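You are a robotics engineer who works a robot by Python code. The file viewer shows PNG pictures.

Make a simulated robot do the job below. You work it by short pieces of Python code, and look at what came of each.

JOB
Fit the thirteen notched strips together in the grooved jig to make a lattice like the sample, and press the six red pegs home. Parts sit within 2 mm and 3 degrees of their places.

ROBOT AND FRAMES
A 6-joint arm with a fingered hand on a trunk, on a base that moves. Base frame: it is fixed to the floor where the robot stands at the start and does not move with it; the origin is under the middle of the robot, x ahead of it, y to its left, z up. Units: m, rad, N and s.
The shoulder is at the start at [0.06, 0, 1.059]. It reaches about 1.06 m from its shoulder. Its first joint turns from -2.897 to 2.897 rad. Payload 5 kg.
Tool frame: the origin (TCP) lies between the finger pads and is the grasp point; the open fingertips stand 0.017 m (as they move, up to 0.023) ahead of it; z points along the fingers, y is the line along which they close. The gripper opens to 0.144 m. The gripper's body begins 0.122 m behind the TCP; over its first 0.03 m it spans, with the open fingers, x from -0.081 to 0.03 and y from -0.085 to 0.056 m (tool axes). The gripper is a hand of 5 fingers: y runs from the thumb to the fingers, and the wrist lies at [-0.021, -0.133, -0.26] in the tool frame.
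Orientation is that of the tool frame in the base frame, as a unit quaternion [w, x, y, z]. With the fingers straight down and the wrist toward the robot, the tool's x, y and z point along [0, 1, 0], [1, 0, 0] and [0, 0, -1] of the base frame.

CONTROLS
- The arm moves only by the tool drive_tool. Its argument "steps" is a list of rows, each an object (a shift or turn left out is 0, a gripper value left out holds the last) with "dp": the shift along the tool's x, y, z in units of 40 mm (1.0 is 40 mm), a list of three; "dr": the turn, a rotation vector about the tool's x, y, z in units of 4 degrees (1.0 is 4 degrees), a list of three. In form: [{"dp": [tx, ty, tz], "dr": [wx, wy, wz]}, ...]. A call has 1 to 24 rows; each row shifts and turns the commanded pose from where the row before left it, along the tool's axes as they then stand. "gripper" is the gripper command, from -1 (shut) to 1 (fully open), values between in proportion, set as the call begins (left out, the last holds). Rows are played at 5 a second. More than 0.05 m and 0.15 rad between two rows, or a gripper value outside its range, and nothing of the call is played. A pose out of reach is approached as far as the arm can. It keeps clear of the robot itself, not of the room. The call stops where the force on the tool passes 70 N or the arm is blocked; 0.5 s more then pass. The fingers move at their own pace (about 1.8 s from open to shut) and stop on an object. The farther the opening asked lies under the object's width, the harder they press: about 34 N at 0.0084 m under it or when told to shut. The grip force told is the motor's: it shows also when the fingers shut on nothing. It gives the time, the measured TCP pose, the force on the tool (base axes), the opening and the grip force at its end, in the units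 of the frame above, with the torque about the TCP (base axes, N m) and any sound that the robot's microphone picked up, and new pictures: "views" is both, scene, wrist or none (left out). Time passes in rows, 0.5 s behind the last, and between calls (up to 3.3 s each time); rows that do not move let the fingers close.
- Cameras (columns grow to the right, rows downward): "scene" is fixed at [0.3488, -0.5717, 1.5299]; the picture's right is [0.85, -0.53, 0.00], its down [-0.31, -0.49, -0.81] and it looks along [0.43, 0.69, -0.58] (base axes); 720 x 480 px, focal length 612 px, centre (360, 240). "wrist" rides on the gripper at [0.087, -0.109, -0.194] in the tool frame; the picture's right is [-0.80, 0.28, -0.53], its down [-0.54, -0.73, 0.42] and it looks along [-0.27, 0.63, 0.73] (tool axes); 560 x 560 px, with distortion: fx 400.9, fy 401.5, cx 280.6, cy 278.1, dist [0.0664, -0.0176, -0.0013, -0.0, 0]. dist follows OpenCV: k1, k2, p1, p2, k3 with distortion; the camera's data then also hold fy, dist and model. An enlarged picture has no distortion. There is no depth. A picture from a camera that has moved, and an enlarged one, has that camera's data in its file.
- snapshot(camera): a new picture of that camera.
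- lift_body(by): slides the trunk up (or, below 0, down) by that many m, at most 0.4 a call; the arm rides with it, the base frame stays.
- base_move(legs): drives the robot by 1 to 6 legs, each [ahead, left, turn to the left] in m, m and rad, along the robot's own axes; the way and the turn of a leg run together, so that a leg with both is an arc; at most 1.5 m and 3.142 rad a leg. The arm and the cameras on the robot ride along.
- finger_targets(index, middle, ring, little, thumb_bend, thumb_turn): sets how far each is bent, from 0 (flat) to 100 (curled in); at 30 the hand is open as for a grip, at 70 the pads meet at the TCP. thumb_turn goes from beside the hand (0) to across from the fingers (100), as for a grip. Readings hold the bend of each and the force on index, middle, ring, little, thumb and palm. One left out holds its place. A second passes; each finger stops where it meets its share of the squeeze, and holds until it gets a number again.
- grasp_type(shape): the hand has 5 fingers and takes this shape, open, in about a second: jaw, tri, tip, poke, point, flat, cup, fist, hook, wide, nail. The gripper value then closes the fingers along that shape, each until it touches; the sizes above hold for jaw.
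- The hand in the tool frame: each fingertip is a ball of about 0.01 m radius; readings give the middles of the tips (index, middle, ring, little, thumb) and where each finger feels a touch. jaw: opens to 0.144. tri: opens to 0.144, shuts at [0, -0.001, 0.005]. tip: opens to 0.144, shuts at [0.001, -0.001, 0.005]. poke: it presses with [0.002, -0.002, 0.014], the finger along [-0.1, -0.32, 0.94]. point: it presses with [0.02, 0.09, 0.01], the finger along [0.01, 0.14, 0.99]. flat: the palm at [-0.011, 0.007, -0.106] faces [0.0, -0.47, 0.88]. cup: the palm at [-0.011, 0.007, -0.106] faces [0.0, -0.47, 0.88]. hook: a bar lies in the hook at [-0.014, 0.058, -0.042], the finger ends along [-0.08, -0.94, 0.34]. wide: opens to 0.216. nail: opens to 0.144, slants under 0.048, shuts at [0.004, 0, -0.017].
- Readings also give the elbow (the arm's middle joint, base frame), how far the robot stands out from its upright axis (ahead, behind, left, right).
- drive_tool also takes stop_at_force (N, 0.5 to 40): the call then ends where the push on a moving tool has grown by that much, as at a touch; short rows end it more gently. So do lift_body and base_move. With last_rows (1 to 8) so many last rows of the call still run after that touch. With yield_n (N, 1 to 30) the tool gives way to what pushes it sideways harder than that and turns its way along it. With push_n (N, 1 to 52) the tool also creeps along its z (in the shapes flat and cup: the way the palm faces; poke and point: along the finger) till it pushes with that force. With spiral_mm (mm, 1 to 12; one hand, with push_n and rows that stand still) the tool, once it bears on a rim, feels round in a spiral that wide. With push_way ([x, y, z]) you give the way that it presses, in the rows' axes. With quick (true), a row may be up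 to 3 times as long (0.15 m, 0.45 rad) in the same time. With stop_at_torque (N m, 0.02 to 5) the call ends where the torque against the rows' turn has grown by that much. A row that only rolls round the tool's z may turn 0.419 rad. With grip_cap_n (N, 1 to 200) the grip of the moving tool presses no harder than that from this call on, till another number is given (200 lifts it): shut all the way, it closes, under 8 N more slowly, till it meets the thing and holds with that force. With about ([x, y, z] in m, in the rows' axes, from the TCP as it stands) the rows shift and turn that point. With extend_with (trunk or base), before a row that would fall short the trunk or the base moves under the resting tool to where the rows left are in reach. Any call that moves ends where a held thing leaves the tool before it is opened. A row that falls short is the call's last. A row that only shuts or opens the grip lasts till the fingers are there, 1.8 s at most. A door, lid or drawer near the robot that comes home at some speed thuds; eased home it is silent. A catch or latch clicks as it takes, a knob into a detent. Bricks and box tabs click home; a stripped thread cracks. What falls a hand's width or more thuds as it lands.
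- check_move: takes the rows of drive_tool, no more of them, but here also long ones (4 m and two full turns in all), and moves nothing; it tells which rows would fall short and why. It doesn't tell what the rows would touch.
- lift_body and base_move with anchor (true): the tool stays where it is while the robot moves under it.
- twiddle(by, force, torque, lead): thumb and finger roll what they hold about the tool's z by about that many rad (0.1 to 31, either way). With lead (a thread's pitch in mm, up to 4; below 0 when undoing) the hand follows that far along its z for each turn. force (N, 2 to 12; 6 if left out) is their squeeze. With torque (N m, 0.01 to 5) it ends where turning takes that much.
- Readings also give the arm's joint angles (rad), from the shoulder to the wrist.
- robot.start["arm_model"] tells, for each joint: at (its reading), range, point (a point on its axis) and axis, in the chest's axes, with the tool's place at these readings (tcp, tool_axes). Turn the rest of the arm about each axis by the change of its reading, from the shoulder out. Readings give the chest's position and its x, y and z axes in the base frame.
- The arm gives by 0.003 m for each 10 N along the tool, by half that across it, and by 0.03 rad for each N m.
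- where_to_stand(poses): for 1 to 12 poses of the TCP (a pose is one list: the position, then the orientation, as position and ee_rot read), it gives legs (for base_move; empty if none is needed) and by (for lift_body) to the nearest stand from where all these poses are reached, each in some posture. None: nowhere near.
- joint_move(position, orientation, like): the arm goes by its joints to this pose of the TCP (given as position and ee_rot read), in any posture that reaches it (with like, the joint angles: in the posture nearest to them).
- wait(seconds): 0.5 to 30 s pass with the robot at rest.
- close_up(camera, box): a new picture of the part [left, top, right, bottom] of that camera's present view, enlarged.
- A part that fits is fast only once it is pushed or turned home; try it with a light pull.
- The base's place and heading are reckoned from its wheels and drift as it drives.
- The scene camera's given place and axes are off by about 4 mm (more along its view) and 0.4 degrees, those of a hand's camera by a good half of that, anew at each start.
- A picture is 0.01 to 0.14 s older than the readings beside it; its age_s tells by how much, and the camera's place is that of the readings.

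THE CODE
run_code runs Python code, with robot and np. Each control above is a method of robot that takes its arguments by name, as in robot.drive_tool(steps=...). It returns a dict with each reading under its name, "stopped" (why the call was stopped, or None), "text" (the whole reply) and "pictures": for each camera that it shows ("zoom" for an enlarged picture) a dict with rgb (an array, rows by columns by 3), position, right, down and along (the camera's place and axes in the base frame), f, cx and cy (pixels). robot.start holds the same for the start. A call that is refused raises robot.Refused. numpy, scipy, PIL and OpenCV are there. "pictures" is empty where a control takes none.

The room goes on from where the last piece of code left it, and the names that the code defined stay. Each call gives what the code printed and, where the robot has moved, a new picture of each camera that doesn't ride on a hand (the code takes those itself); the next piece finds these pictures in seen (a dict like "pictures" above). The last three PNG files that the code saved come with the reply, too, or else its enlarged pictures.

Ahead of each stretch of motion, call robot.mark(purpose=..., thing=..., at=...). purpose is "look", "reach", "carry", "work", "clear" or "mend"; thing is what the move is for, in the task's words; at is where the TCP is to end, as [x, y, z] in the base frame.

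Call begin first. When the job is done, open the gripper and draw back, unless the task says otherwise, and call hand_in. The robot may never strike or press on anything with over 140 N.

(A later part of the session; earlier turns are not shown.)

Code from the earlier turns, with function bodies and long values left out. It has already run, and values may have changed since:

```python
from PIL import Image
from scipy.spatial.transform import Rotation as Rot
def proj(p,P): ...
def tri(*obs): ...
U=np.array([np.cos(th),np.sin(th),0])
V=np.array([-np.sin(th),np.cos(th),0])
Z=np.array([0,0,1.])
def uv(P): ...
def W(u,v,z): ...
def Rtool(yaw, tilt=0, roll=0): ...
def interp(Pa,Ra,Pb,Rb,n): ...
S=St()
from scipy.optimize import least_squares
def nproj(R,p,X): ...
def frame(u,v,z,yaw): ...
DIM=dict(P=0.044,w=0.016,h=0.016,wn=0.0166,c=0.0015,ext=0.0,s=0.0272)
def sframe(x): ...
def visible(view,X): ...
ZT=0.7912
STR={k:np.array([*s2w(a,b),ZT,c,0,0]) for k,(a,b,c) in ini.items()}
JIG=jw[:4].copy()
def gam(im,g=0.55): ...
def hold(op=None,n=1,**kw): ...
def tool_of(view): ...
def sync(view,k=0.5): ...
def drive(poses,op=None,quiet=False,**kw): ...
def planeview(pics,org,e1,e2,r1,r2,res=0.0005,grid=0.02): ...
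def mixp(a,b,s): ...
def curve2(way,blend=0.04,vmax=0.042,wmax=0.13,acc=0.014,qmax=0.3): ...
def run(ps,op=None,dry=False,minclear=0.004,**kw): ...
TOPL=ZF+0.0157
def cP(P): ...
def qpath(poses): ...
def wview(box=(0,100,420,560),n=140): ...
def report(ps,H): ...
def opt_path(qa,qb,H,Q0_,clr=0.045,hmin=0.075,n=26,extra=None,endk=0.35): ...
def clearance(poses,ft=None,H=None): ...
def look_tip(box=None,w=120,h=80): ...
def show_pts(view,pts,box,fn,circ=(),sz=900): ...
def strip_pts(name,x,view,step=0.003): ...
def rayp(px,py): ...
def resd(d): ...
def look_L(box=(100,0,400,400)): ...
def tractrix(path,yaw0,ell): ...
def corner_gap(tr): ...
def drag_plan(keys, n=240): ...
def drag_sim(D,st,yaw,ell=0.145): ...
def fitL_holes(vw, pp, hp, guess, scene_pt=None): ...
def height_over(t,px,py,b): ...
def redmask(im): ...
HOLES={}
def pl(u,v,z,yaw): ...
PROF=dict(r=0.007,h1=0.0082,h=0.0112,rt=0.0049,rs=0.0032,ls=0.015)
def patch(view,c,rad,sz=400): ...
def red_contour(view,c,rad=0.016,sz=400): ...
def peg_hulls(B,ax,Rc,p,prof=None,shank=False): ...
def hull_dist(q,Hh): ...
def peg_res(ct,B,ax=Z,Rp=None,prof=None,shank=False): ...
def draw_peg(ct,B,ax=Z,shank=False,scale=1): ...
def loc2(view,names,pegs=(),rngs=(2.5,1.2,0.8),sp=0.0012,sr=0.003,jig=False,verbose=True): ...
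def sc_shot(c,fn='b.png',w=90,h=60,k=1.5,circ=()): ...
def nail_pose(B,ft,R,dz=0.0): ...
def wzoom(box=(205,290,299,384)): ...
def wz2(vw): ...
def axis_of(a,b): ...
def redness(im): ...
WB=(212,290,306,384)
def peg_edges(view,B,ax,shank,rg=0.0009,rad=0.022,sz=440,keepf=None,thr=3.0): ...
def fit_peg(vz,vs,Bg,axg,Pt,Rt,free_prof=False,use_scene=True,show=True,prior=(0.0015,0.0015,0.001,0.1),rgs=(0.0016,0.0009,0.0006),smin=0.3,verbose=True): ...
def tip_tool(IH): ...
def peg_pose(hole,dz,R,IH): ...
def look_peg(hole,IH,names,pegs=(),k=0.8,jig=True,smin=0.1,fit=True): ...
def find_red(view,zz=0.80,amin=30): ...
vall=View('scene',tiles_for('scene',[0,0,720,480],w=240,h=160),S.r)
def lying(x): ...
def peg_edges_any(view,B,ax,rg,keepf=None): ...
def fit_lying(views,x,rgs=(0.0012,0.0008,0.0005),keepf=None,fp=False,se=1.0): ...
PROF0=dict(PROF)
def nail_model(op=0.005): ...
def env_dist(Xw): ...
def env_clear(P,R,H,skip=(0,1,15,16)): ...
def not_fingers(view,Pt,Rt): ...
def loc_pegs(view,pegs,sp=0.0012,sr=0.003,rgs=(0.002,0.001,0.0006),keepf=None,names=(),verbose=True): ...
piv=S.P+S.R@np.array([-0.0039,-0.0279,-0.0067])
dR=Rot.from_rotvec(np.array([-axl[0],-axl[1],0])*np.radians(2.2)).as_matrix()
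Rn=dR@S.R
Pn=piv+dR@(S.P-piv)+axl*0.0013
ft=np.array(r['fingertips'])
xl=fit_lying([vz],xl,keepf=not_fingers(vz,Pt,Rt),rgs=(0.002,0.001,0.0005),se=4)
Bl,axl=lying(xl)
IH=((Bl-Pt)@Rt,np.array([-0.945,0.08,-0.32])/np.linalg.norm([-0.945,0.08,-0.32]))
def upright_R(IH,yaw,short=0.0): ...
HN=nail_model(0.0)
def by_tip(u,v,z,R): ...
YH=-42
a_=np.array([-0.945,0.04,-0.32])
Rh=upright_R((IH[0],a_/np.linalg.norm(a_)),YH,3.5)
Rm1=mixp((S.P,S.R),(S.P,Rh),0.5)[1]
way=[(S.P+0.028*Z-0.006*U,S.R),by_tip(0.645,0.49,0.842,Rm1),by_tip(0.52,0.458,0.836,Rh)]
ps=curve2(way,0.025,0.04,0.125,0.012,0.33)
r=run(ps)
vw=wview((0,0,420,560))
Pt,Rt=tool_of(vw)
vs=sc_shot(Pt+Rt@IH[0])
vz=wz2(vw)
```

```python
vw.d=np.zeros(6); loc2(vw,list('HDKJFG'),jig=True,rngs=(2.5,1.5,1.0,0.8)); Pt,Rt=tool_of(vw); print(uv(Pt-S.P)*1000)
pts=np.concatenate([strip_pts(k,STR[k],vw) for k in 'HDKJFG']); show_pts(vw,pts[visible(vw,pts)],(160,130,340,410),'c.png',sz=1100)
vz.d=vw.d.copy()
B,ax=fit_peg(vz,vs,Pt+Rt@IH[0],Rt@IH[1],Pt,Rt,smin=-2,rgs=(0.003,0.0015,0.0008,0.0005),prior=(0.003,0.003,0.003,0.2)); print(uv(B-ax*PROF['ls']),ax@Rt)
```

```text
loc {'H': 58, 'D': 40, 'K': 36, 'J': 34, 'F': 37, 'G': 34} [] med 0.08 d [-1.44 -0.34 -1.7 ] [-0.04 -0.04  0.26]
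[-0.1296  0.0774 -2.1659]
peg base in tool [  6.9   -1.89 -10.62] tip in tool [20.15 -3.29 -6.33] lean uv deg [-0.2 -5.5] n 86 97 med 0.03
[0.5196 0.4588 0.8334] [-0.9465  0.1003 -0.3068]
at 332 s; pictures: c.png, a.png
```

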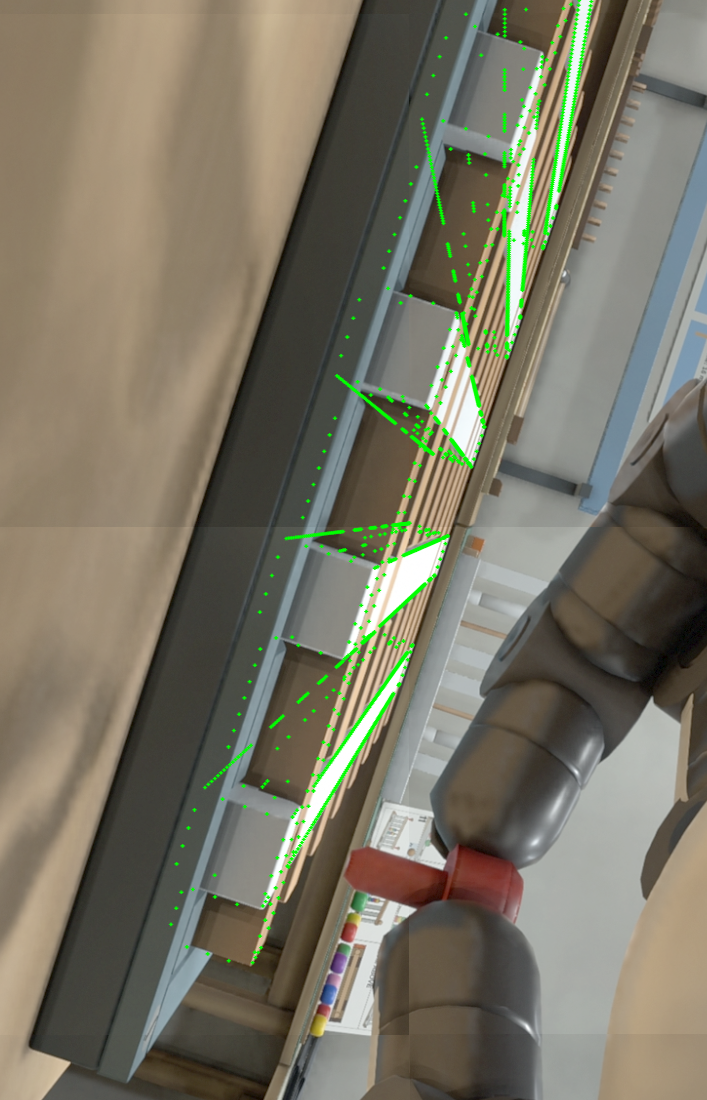

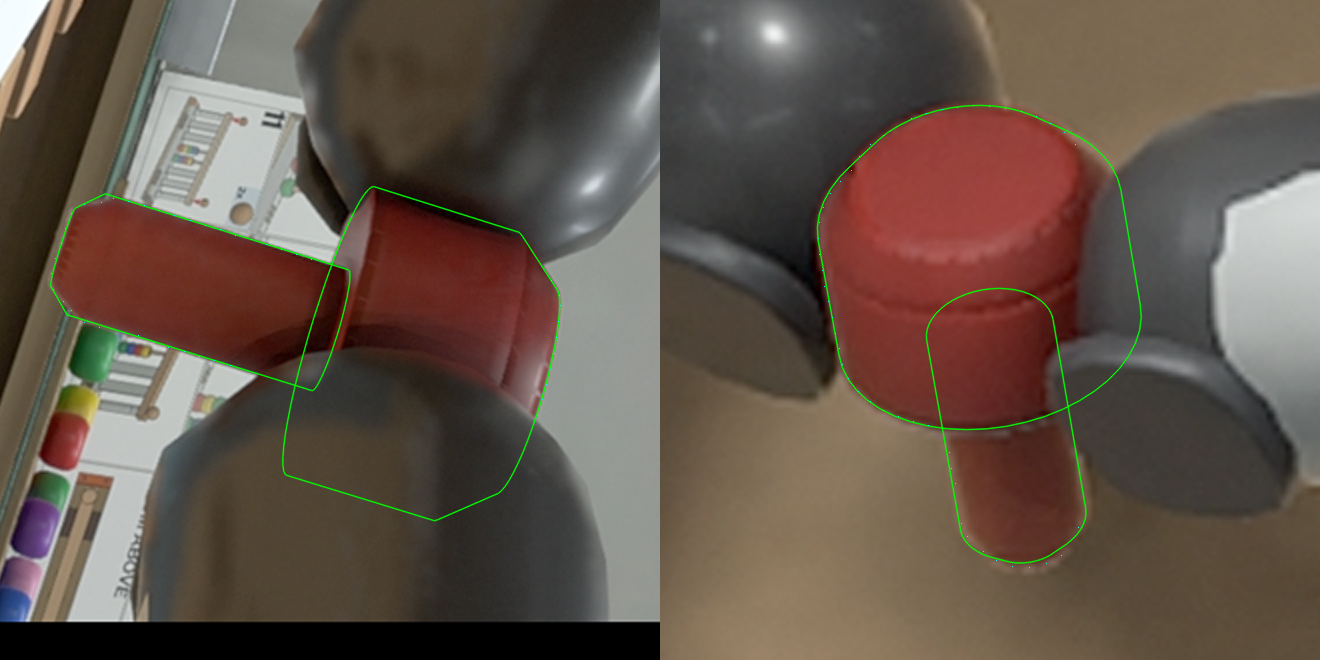

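```python
sync(vw,0.8); IH=((B-Pt)@Rt,ax@Rt)
Rh2=Rot.from_rotvec(-U*np.radians(1.0)).as_matrix()@S.R; print('lean',np.degrees(uv(Rh2@IH[1]))[:2])
Ph,_=peg_pose('H0',0.003,Rh2,IH); print(env_clear(Ph-0.009*Z,Rh2,HN),uv(Ph-0.009*Z+Rh2@[0.087,-0.109,-0.194]))
ps=curve2([(Ph+0.007*Z,Rh2),(Ph,Rh2)],0.006,0.02,0.1,0.007,0.3)
r=run(ps+[ps[-1]]); print(r.get('touch'),r['finger forces'],r['fingertips'])
def look_side(IH,hole,k=0.7):
    vw=wview((100,100,420,460)); loc2(vw,list('HDKJFG'),jig=True,rngs=(2.5,1.5,1.0,0.8)); sync(vw,k); Pt,Rt=tool_of(vw); vz=wz2(vw)
    vs=sc_shot(Pt+Rt@IH[0],circ=[(W(*HOLES[hole]),0.0005)])
    B,ax=fit_peg(vz,vs,Pt+Rt@IH[0],Rt@IH[1],Pt,Rt,smin=-2,rgs=(0.0015,0.0008,0.0005),prior=(0.0015,0.0015,0.0015,0.1)); off=uv(B-ax*PROF['ls'])-HOLES[hole]; print('tip off hole mm',(off*1000).round(2))
    return ((B-Pt)@Rt,ax@Rt),off,vw,vs
IH,off,vw,vs=look_side(IH,'H0')
```

```text
vision-cmd mm [-0.13  0.08 -2.17] deg [ 0.07 -0.01  0.18]
lean [-0.2404 -4.512 ]
(0.0025, 17) [0.5593 0.617  0.8163]
7 rows {'q': array([-0.46,  0.5 ,  1.88, -1.69,  2.28,  0.45]), 'err': 0.0, 'q5': 2.28, 'lim': 0.41, 'step': 0.05} sample 0.3444 every row is in reach
t 333.3 uvz [0.5    0.3881 0.8417] err mm [1.5 1.6 1. ] rot err deg [-0.2   0.13 -0.49] F [-0.7 -0.5 -0.2] T [ 0.01 -0.02 -0.01] open 0.0076 grip 4.6 stop None []
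[[0.005, 0.0041, -0.0137], None, None, None, [0.004, -0.008, -0.0157]] [4.0, 0.1, 0.1, 0.0, 4.1, 0.0] [[0.005, 0.0126, -0.0167], [-0.012, -0.0041, -0.0814], [-0.0356, -0.0073, -0.0905], [-0.0528, -0.0088, -0.0995], [0.0038, -0.0176, -0.018]]
loc {'H': 38, 'D': 13, 'K': 10, 'J': 13, 'F': 6} [] med 0.31 d [ 0.77  0.48 -2.42] [0.09 0.05 0.06]
vision-cmd mm [ 1.26  0.42 -0.06] deg [-0.09  0.29 -0.45]
peg base in tool [  6.83  -1.54 -10.  ] tip in tool [20.11 -2.44 -5.67] lean uv deg [-1.5 -3. ] n 25 92 med 0.02
tip off hole mm [ 1.48 -0.71  2.73]
at 333 s; pictures: scene, b.png, a.png
```

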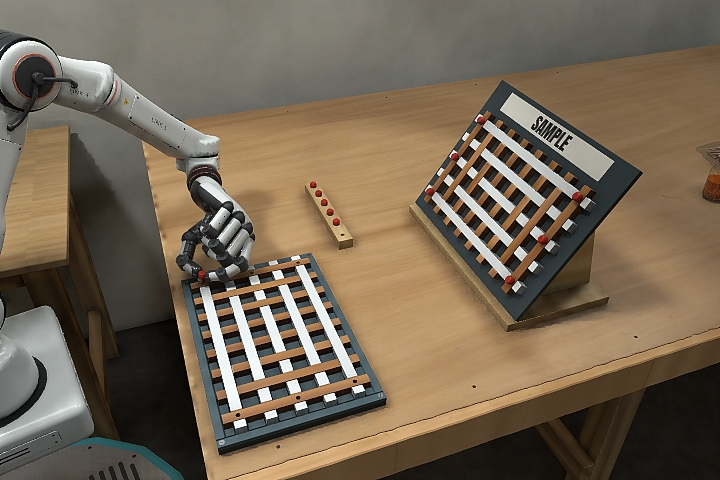

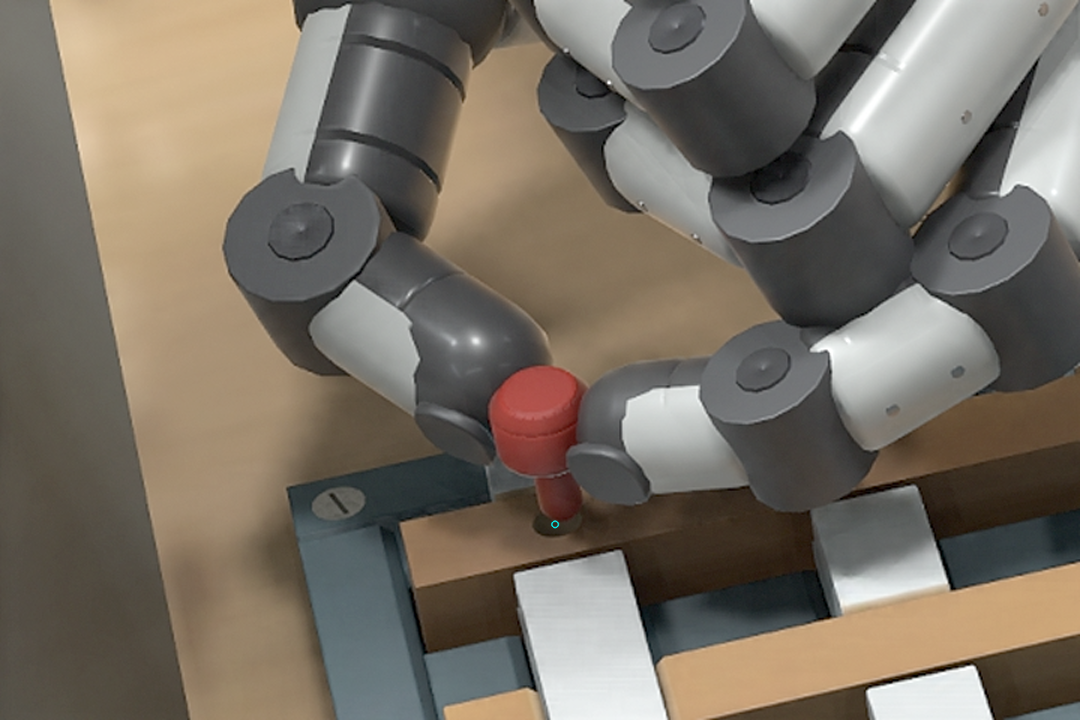

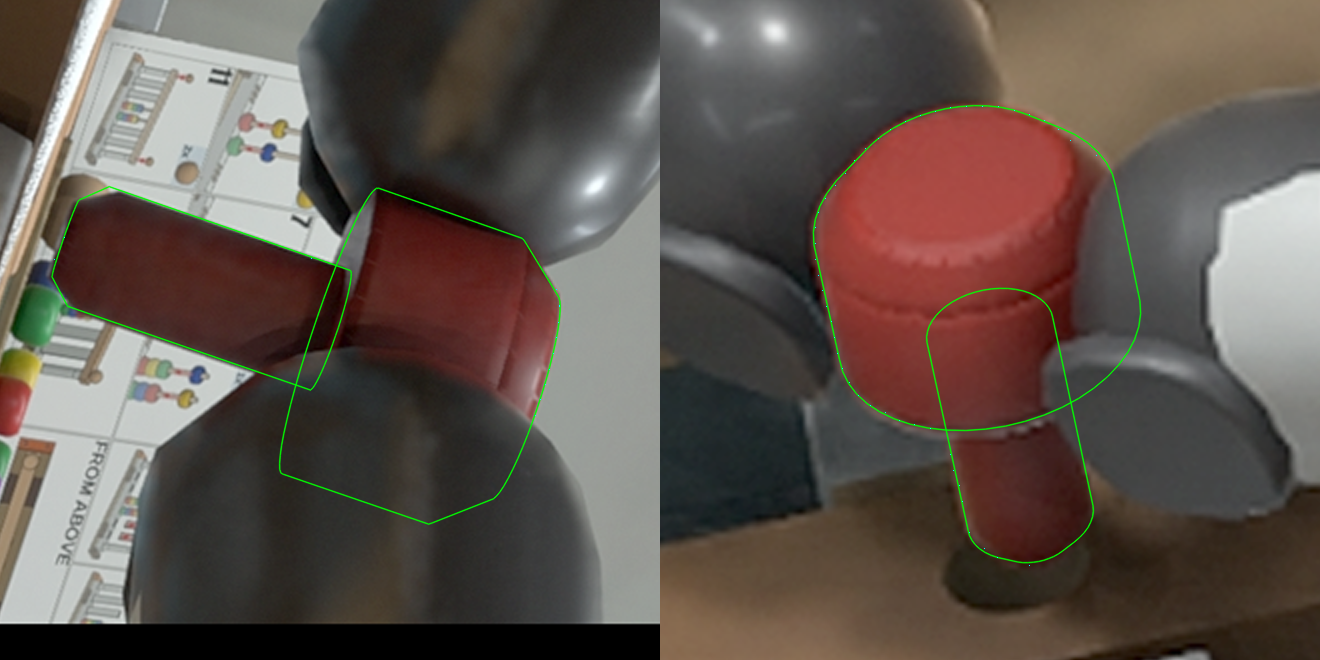

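```python
vw=wview((160,160,330,410),n=94); vw.d=np.zeros(6)
o,R=frame(*JIG)
def white_end_pts():
    out={}
    for k in 'DKJFG':
        o,R=sframe(STR[k]); sg=1 if R[:,0]@V>0 else -1; L=(8*DIM['P']+DIM['ext'])/2
        out[k]=[o+R@np.array([sg*L,t*sg*0.008,0.0157]) for t in (1,-1)]
    return out
we=white_end_pts(); print({k:uv(np.array(v)).round(4) for k,v in we.items()})
pp=show_pts(vw,[p for k in 'DKJ' for p in we[k]],(175,200,305,400),'c.png',sz=1300)
t=vs.pic(0); im=planeview([vall.pic(i) for i in range(len(vall.tiles))],W(0,0,TOPL),U,V,(0.49,0.52),(0.385,0.412),res=0.00005,grid=0.005)
im2=planeview(vs.pics(),W(0,0,TOPL),U,V,(0.49,0.52),(0.385,0.412),res=0.00005,grid=0.005); Image.fromarray(np.hstack([im,im2])).save('a.png')
```

```text
{'D': array([[0.4977, 0.4207, 0.8211],
       [0.5137, 0.4206, 0.8212]]), 'K': array([[0.5418, 0.4202, 0.8213],
       [0.5578, 0.4201, 0.8214]]), 'J': array([[0.586 , 0.4203, 0.8211],
       [0.602 , 0.4203, 0.8211]]), 'F': array([[0.6302, 0.4195, 0.8211],
       [0.6462, 0.4195, 0.8213]]), 'G': array([[0.6739, 0.4196, 0.8211],
       [0.6899, 0.4196, 0.8211]])}
at 333 s; pictures: c.png, a.png
```

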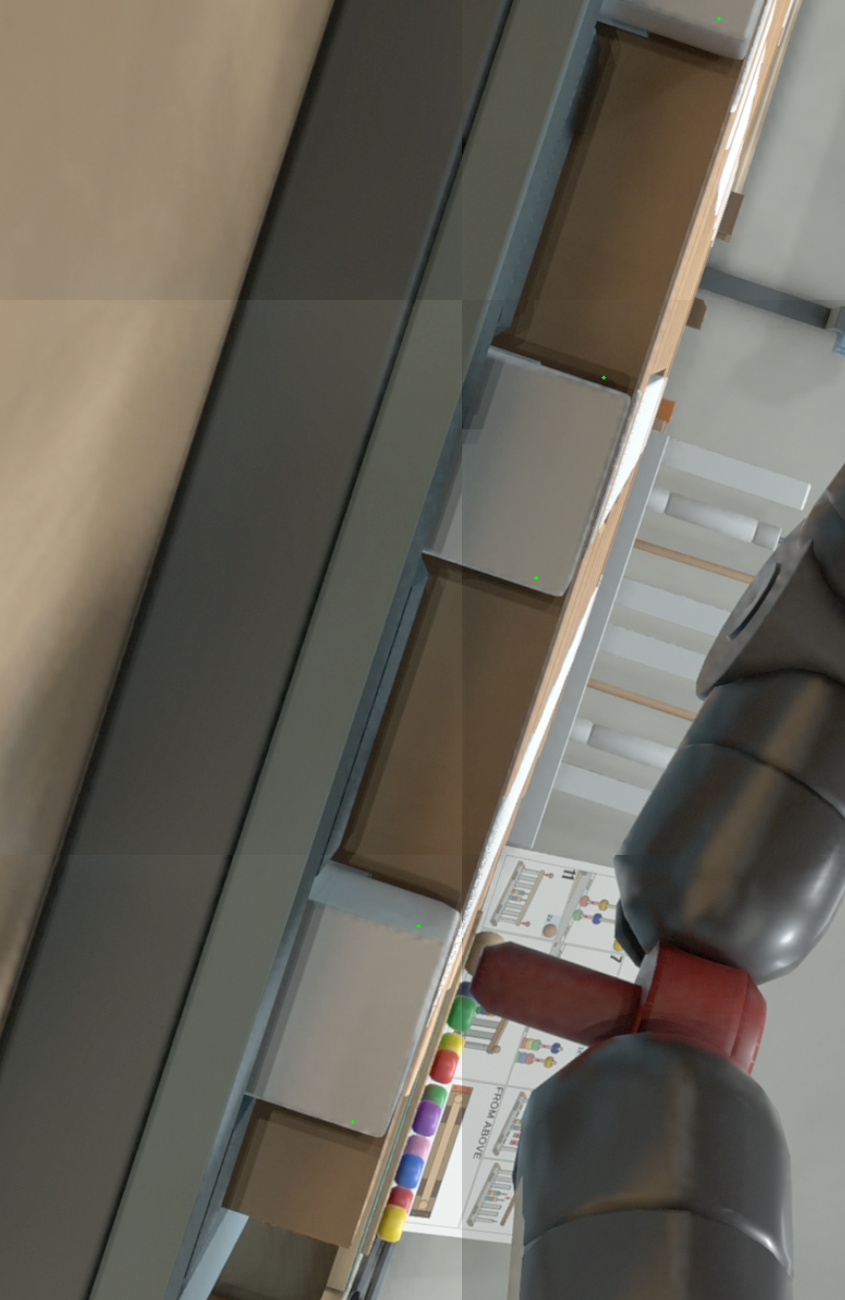

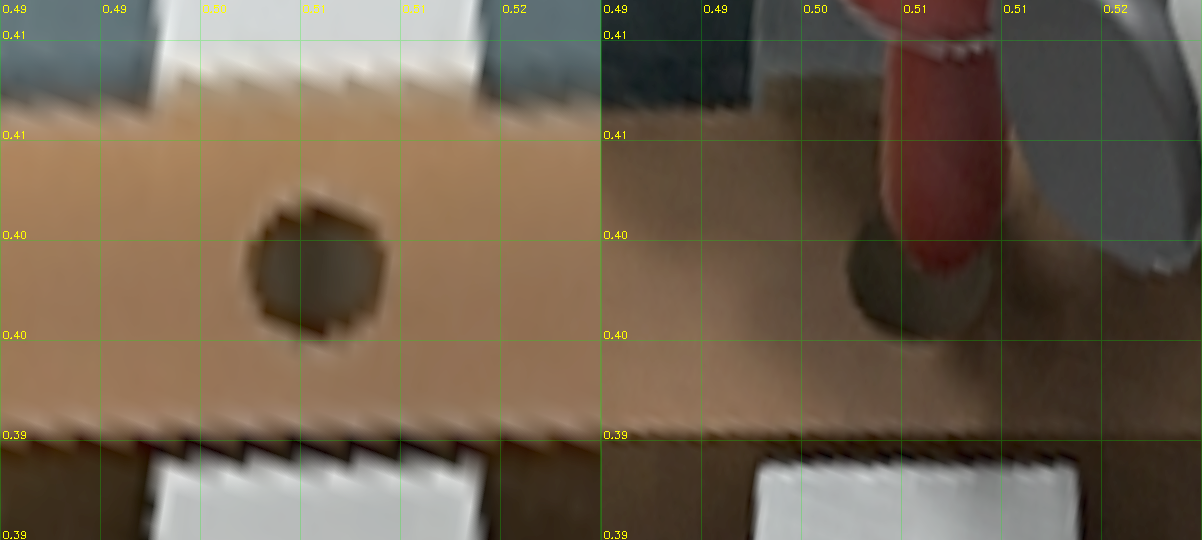

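```python
def loc_pts(view,pp,X,px,sp=0.002,sr=0.003):
    def res(d):
        Rc,p=view.pose(d=d); q=nproj(Rc,p,np.array(X))[0]*pp['f']+[pp['cx'],pp['cy']]; return np.r_[(q-px).ravel()/2.0,d[:3]/sp,d[3:]/sr]
    o=least_squares(res,view.d); view.d=o.x; Rc,p=view.pose(); pp.update(position=p,right=Rc[:,0],down=Rc[:,1],along=Rc[:,2]); print(o.fun.round(1),uv(o.x[:3])*1000)
loc_pts(vw,pp,[we['D'][1],we['D'][0],we['K'][1],we['K'][0],we['J'][0]],np.array([(448,930),(381,1138),(631,396),(564,599),(746,59)]))
t=vs.pic(0); qs_=proj(t,W(0.50715,0.40025,TOPL))[0]
T,e=tri((pp,474,972),(t,*qs_)); print(uv(T)-np.array([0.50585,0.3985,TOPL]),e)
Pt,Rt=tool_of(vw); print('tip in tool',(T-Pt)@Rt*1000,uv(Pt-S.P)*1000)
```

```text
[-0.2  4.4  0.6 -3.9 -0.   3.3  0.1 -0.4 -0.6 -3.4  0.8  2.  -1.1  0.6  1.   0.9] [ 0.7281  4.2762 -2.2687]
[ 0.0006 -0.0013  0.0026] [0.0005495128261143715, 0.0005495128261144575]
tip in tool [19.4228 -0.5363 -2.3363] [0.7534 3.8244 0.3865]
at 333 s; pictures: none, as the robot has not moved
```

```python
HOLES['H0']=np.array([0.50585,0.3985,TOPL])
d=W(-0.0011,0.0012,0)
ps=[(S.P+d*0.7,S.R),(S.P+d-0.001*Z,S.R),(S.P+d-0.0018*Z,S.R)]
r=run(ps,stop_at_force=2.0); print(r.get('touch'),r['finger forces'])
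def side_pics():
    vw=wview((160,160,330,410),n=94); pp=show_pts(vw,[],(225,300,305,385),'c.png',sz=900)
    vs=sc_shot(W(*HOLES['H0'])+0.012*Z); im2=planeview(vs.pics(),W(0,0,TOPL),U,V,(0.49,0.52),(0.385,0.412),res=0.00005,grid=0.005); Image.fromarray(im2).save('a.png'); return vw,vs,pp
vw,vs,pp=side_pics()
```

```text
3 rows {'q': array([-0.46,  0.51,  1.87, -1.69,  2.28,  0.44]), 'err': 0.0, 'q5': 2.28, 'lim': 0.57, 'step': 0.01} sample 0.3546 every row is in reach
t 334.4 uvz [0.4975 0.3871 0.8402] err mm [-0.7 -0.9  1.4] rot err deg [-0.09 -0.16 -0.15] F [ 1.  -0.2  0.1] T [ 0.01  0.   -0.02] open 0.0076 grip 5.1 stop None []
[[0.0036, 0.0052, -0.014], None, None, None, [0.0034, -0.0085, -0.0153]] [4.0, 0.0, 0.0, 0.0, 3.9, 0.1]
at 334 s; pictures: scene, c.png, b.png, a.png
```

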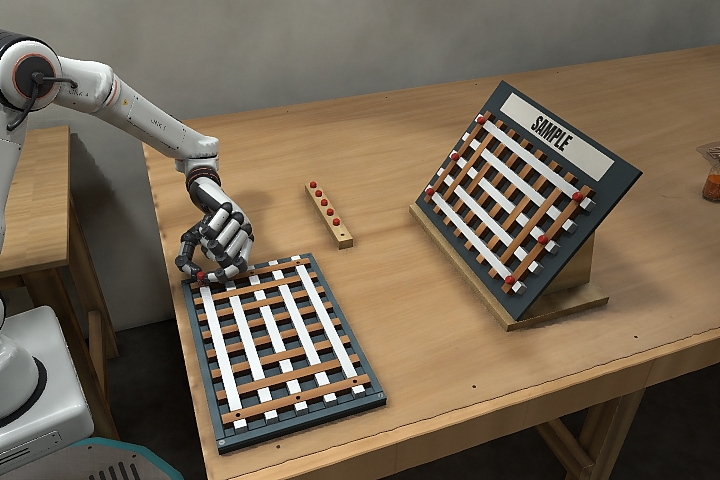

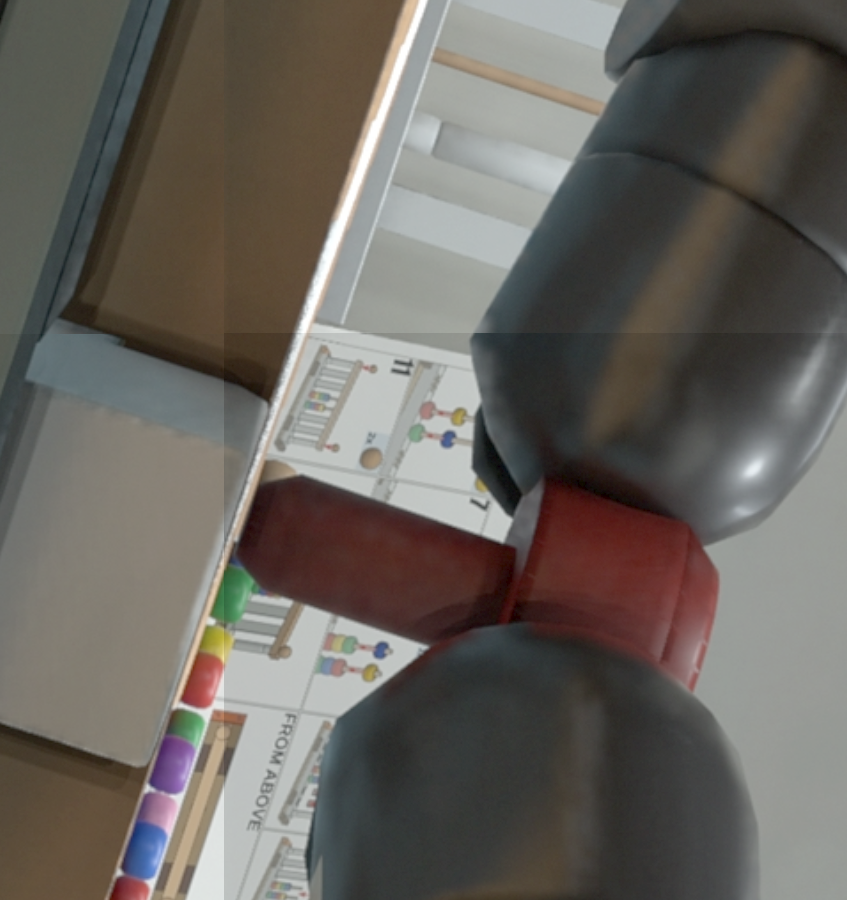

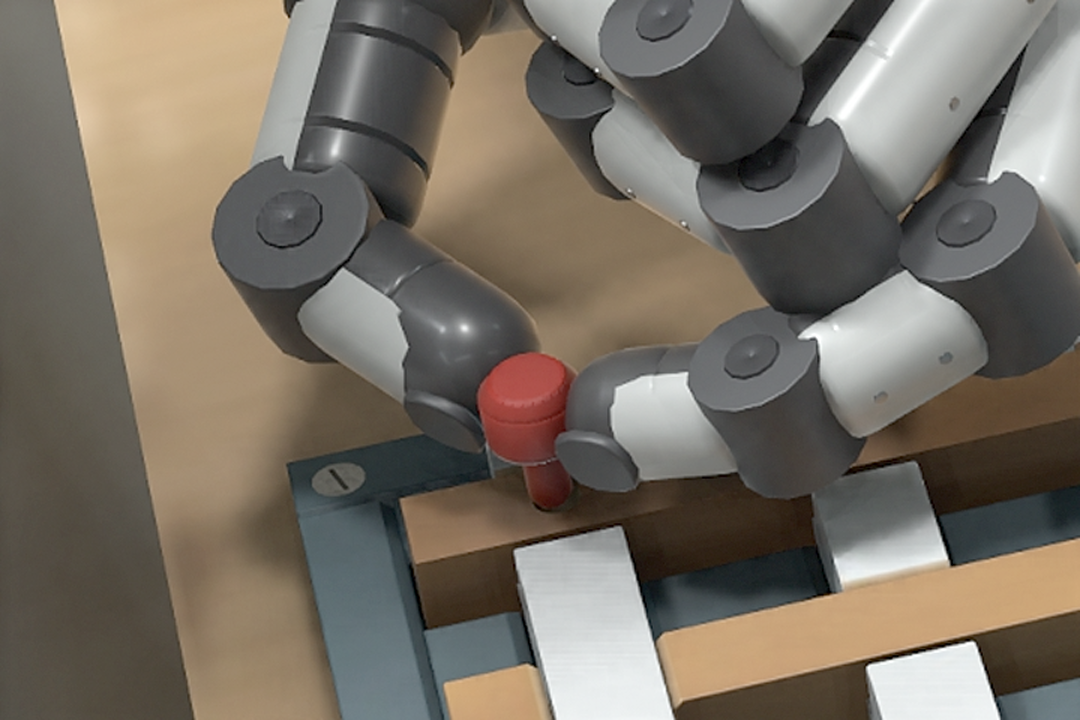

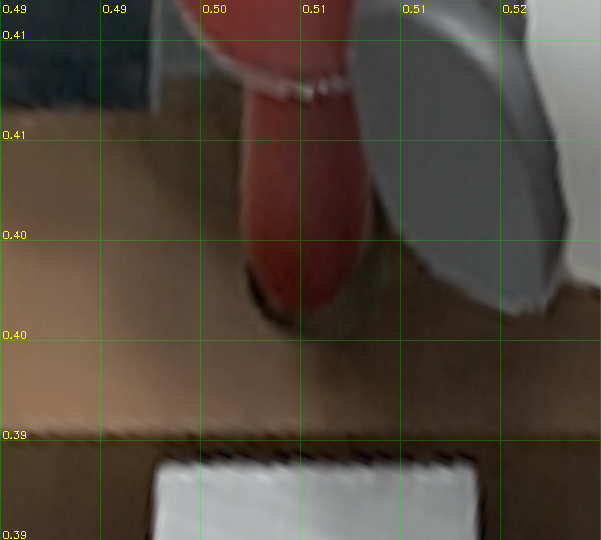

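```python
Ps=S.P.copy()
ps=[(Ps+W(0.0004,0.0005,0)*min(1,k/1.5)+W(0,0.00007,-0.001)*k,S.R) for k in range(1,9)]
robot.mark(purpose='work',thing='the red peg in its hole',at=[float(c) for c in ps[-1][0]])
r=run(ps,stop_at_force=2.0); print(r.get('touch'),r['finger forces'],uv(S.P-Ps)*1000)
vw,vs,pp=side_pics()
```

```text
8 rows {'q': array([-0.46,  0.53,  1.87, -1.67,  2.27,  0.46]), 'err': 0.0, 'q5': 2.27, 'lim': 0.57, 'step': 0.01} sample 0.353 every row is in reach
t 336.1 uvz [0.4992 0.3893 0.8361] err mm [0.5 0.6 0. ] rot err deg [ 0.    0.01 -0.15] F [ 0.5 -0.7 -0.1] T [-0.03 -0.01  0.03] open 0.0075 grip 5.0 stop stopped in row 6: the force on the tool changed by as much as was asked; the commanded pose now lies on the row's line, as far along as the tool got []
[[0.0045, 0.0044, -0.0139], None, None, None, [0.0039, -0.008, -0.0147]] [3.9, 0.1, 0.1, 0.0, 3.8, 0.1] [ 0.4     0.6947 -2.7815]
at 336 s; pictures: scene, c.png, b.png, a.png
```

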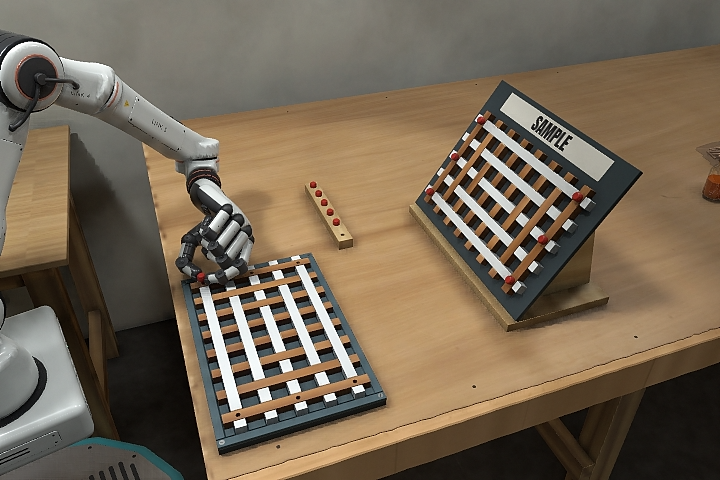

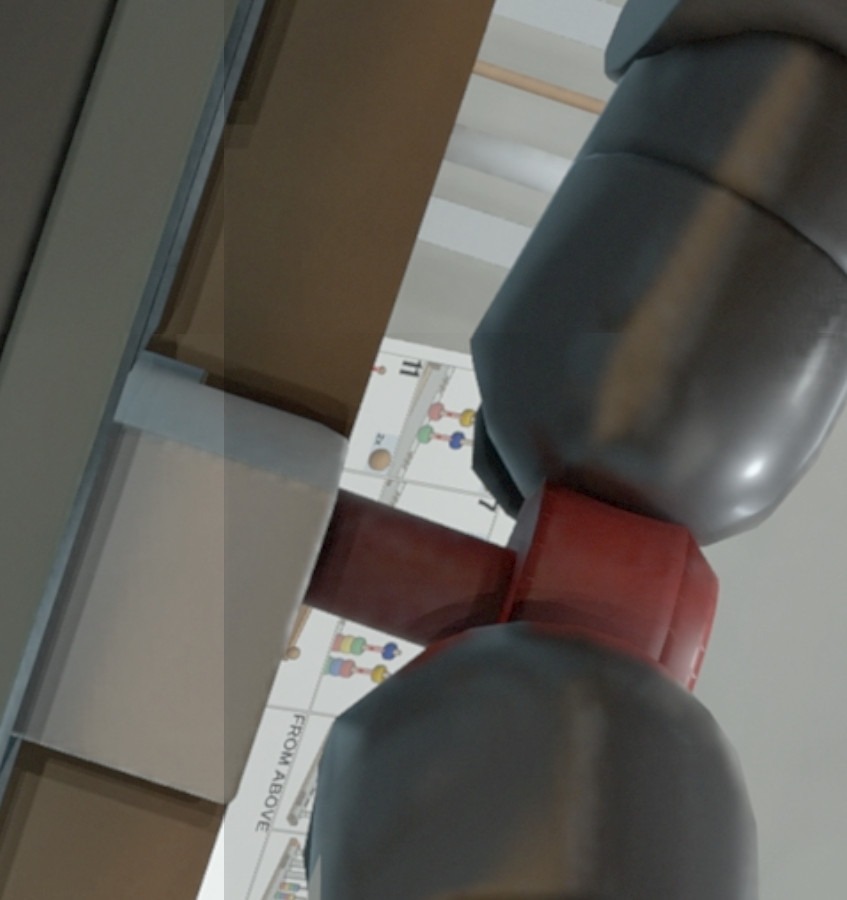

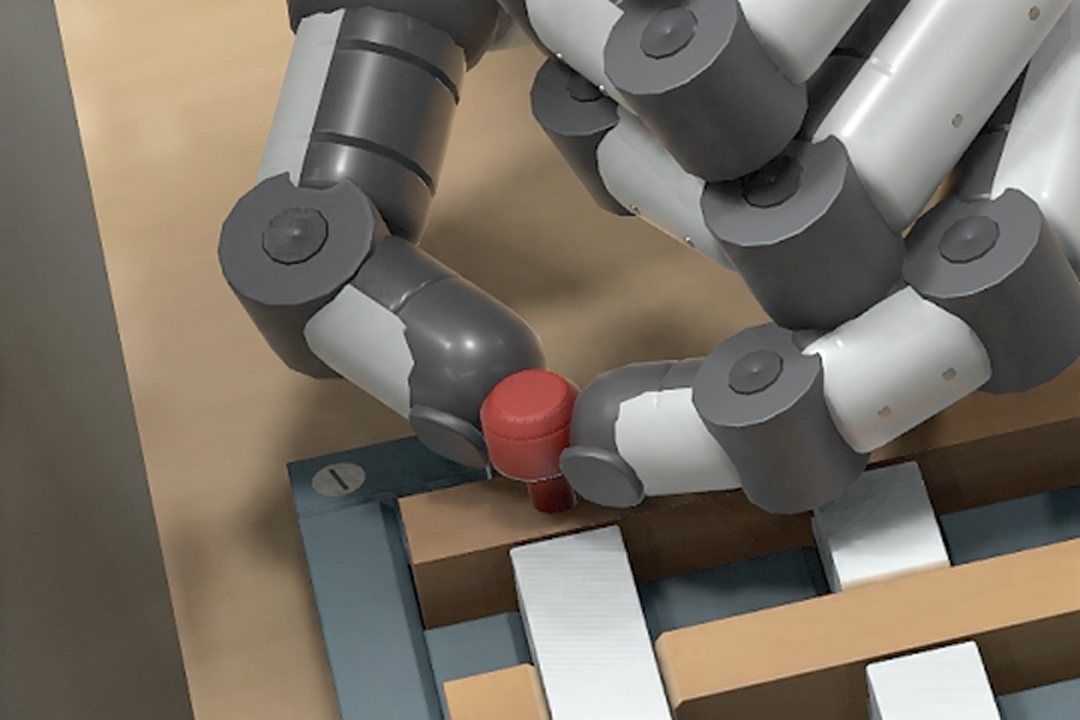

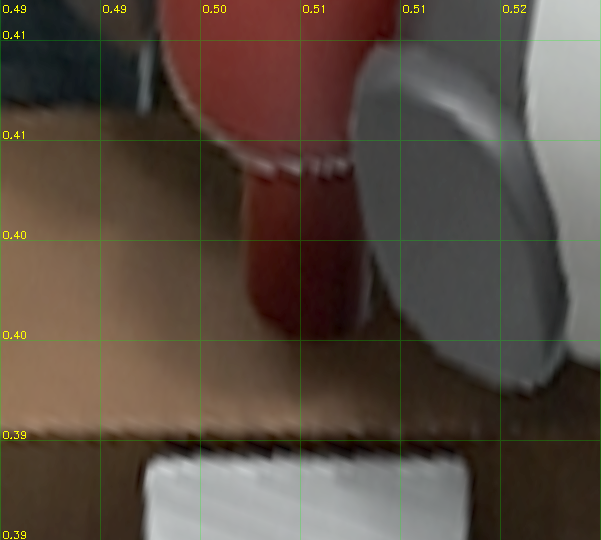

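```python
Ps=S.P.copy()
ps=[(Ps+W(0.0005,0.0,0)*min(1,k/1.5)+W(0,0.00007,-0.001)*k,S.R) for k in range(1,5)]
r=run(ps,stop_at_force=3.5); print(r.get('touch'),r['finger forces'],uv(S.P-Ps)*1000)
vw,vs,pp=side_pics()
```

```text
4 rows {'q': array([-0.46,  0.53,  1.87, -1.68,  2.27,  0.46]), 'err': 0.0, 'q5': 2.27, 'lim': 0.58, 'step': 0.01} sample 0.3527 every row is in reach
t 337.5 uvz [0.4987 0.3908 0.8349] err mm [-0.3  2.1  0.1] rot err deg [ 0.    0.01 -0.15] F [-0.9  0.2 -0.4] T [-0.01 -0.02  0.  ] open 0.0075 grip 5.3 stop stopped in row 4: the force on the tool changed by as much as was asked; the commanded pose now lies on the row's line, as far along as the tool got []
[[0.0039, 0.0043, -0.0136], None, None, None, [0.003, -0.0079, -0.015]] [4.0, 0.1, 0.0, 0.0, 3.9, 0.0] [ 0.3759  0.0879 -1.2556]
at 338 s; pictures: scene, c.png, b.png, a.png
```

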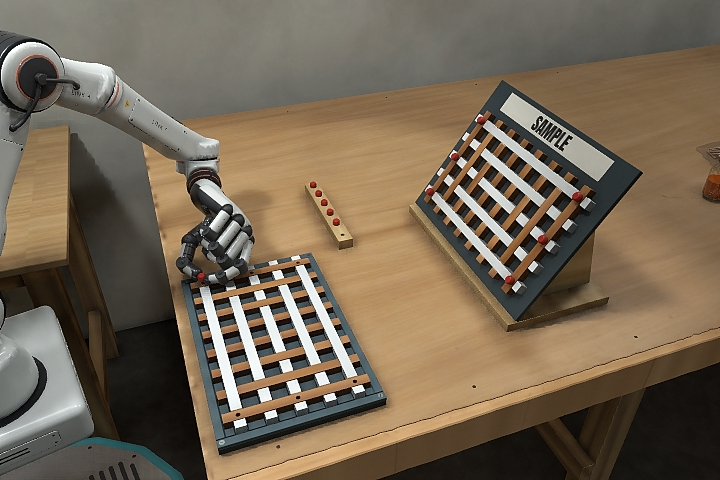

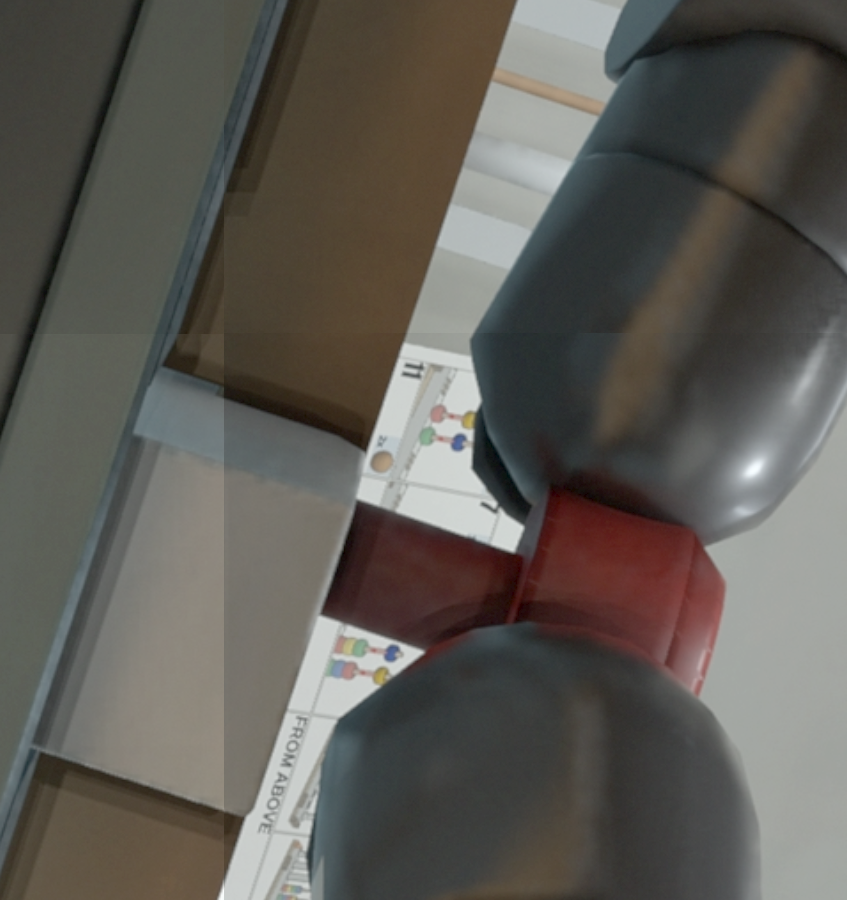

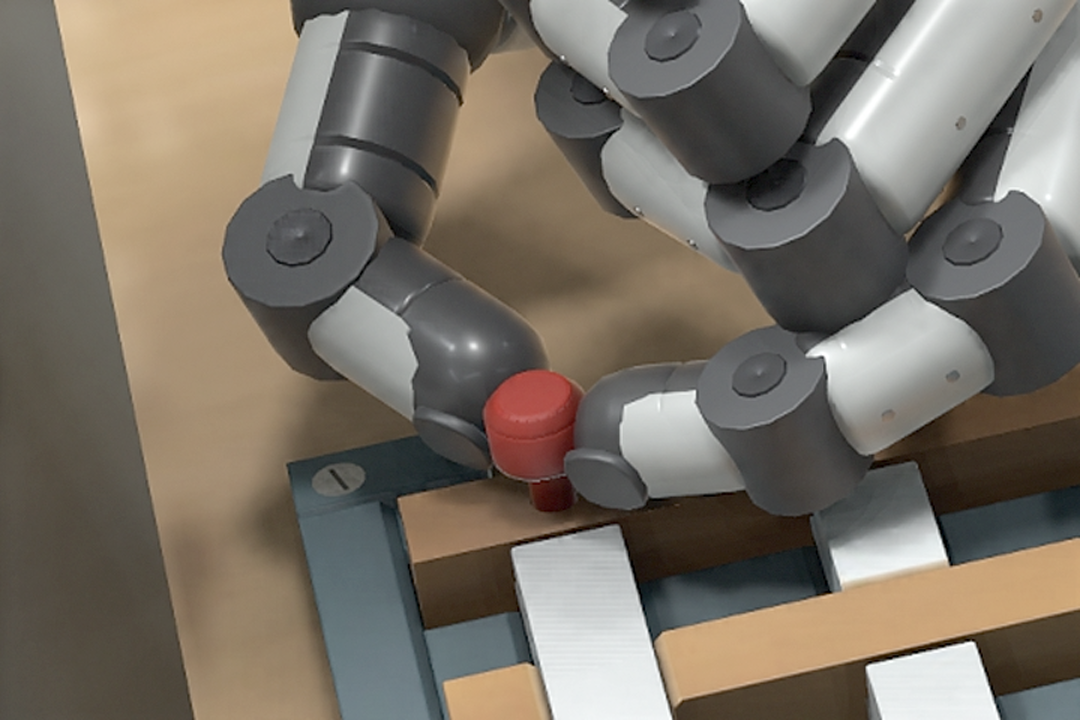

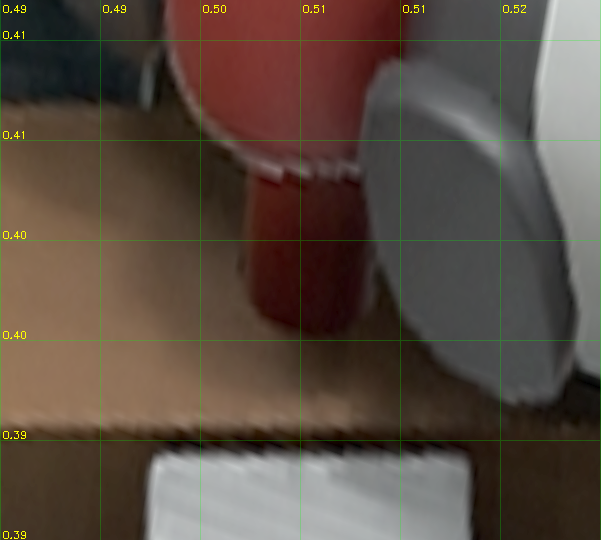

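```python
robot.mark(purpose='clear',thing='the red peg in its hole',at=[float(c) for c in S.P])
r=hold(0.025,n=1); print(r.get('touch'),r['fingertips'])
vw,vs,pp=side_pics()
def fit_set_peg(hole,views,h0,show=True,keepf=None,rgs=(0.003,0.0015,0.0008,0.0005),smin=None):
    # a peg standing in its hole: height of the head's underside over the lattice, and lean
    x=np.array([h0,0,0,0,0.]); Hc=W(*HOLES[hole])
    def pose(x): ax=axis_of(x[1],x[2]); return Hc+W(x[3],x[4],0)+ax*x[0],ax
    for rg in rgs:
        cs=[peg_edges(v,*pose(x),False,rg,keepf=keepf if v.kind=='wrist' else None) for v in views]
        def res(x):
            e=np.concatenate([peg_res(c,*pose(x),prof=PROF0) for c in cs if len(c['q'])])/max(0.00015,rg/5); return np.r_[np.sign(e)*np.sqrt(np.log1p(e*e))*0.6,x[1:3]/0.06,x[3:]/0.0003]
        x=least_squares(res,x,x_scale=[.001,.05,.05,.001,.001]).x
    print(hole,'head above lattice mm %.2f'%(1000*x[0]),'lean',np.degrees(x[1:3]).round(1),'shift',(x[3:]*1000).round(2),[len(c['q']) for c in cs])
    if show: Image.fromarray(np.hstack([draw_peg(c,*pose(x),False,2)[110:770,110:770] for c in cs])).save('a.png')
    return pose(x)
Bs,axs=fit_set_peg('H0',[vs],0.009)
```

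```text
t 339.2 uvz [0.4979 0.3889 0.8345] err mm [-1.1  0.2 -0.3] rot err deg [ 0.    0.01 -0.15] F [1.  0.1 0.5] T [ 0.   -0.01  0.01] open 0.0246 grip 0.0 stop None []
None [[0.0037, 0.0236, -0.0149], [-0.0129, -0.006, -0.067], [-0.0354, -0.0116, -0.0808], [-0.0522, -0.0109, -0.0912], [0.0026, -0.024, -0.0175]]
H0 head above lattice mm 10.01 lean [-7.  -2.4] shift [-0.54 -0.06] [115]
at 339 s; pictures: scene, c.png, b.png, a.png
```

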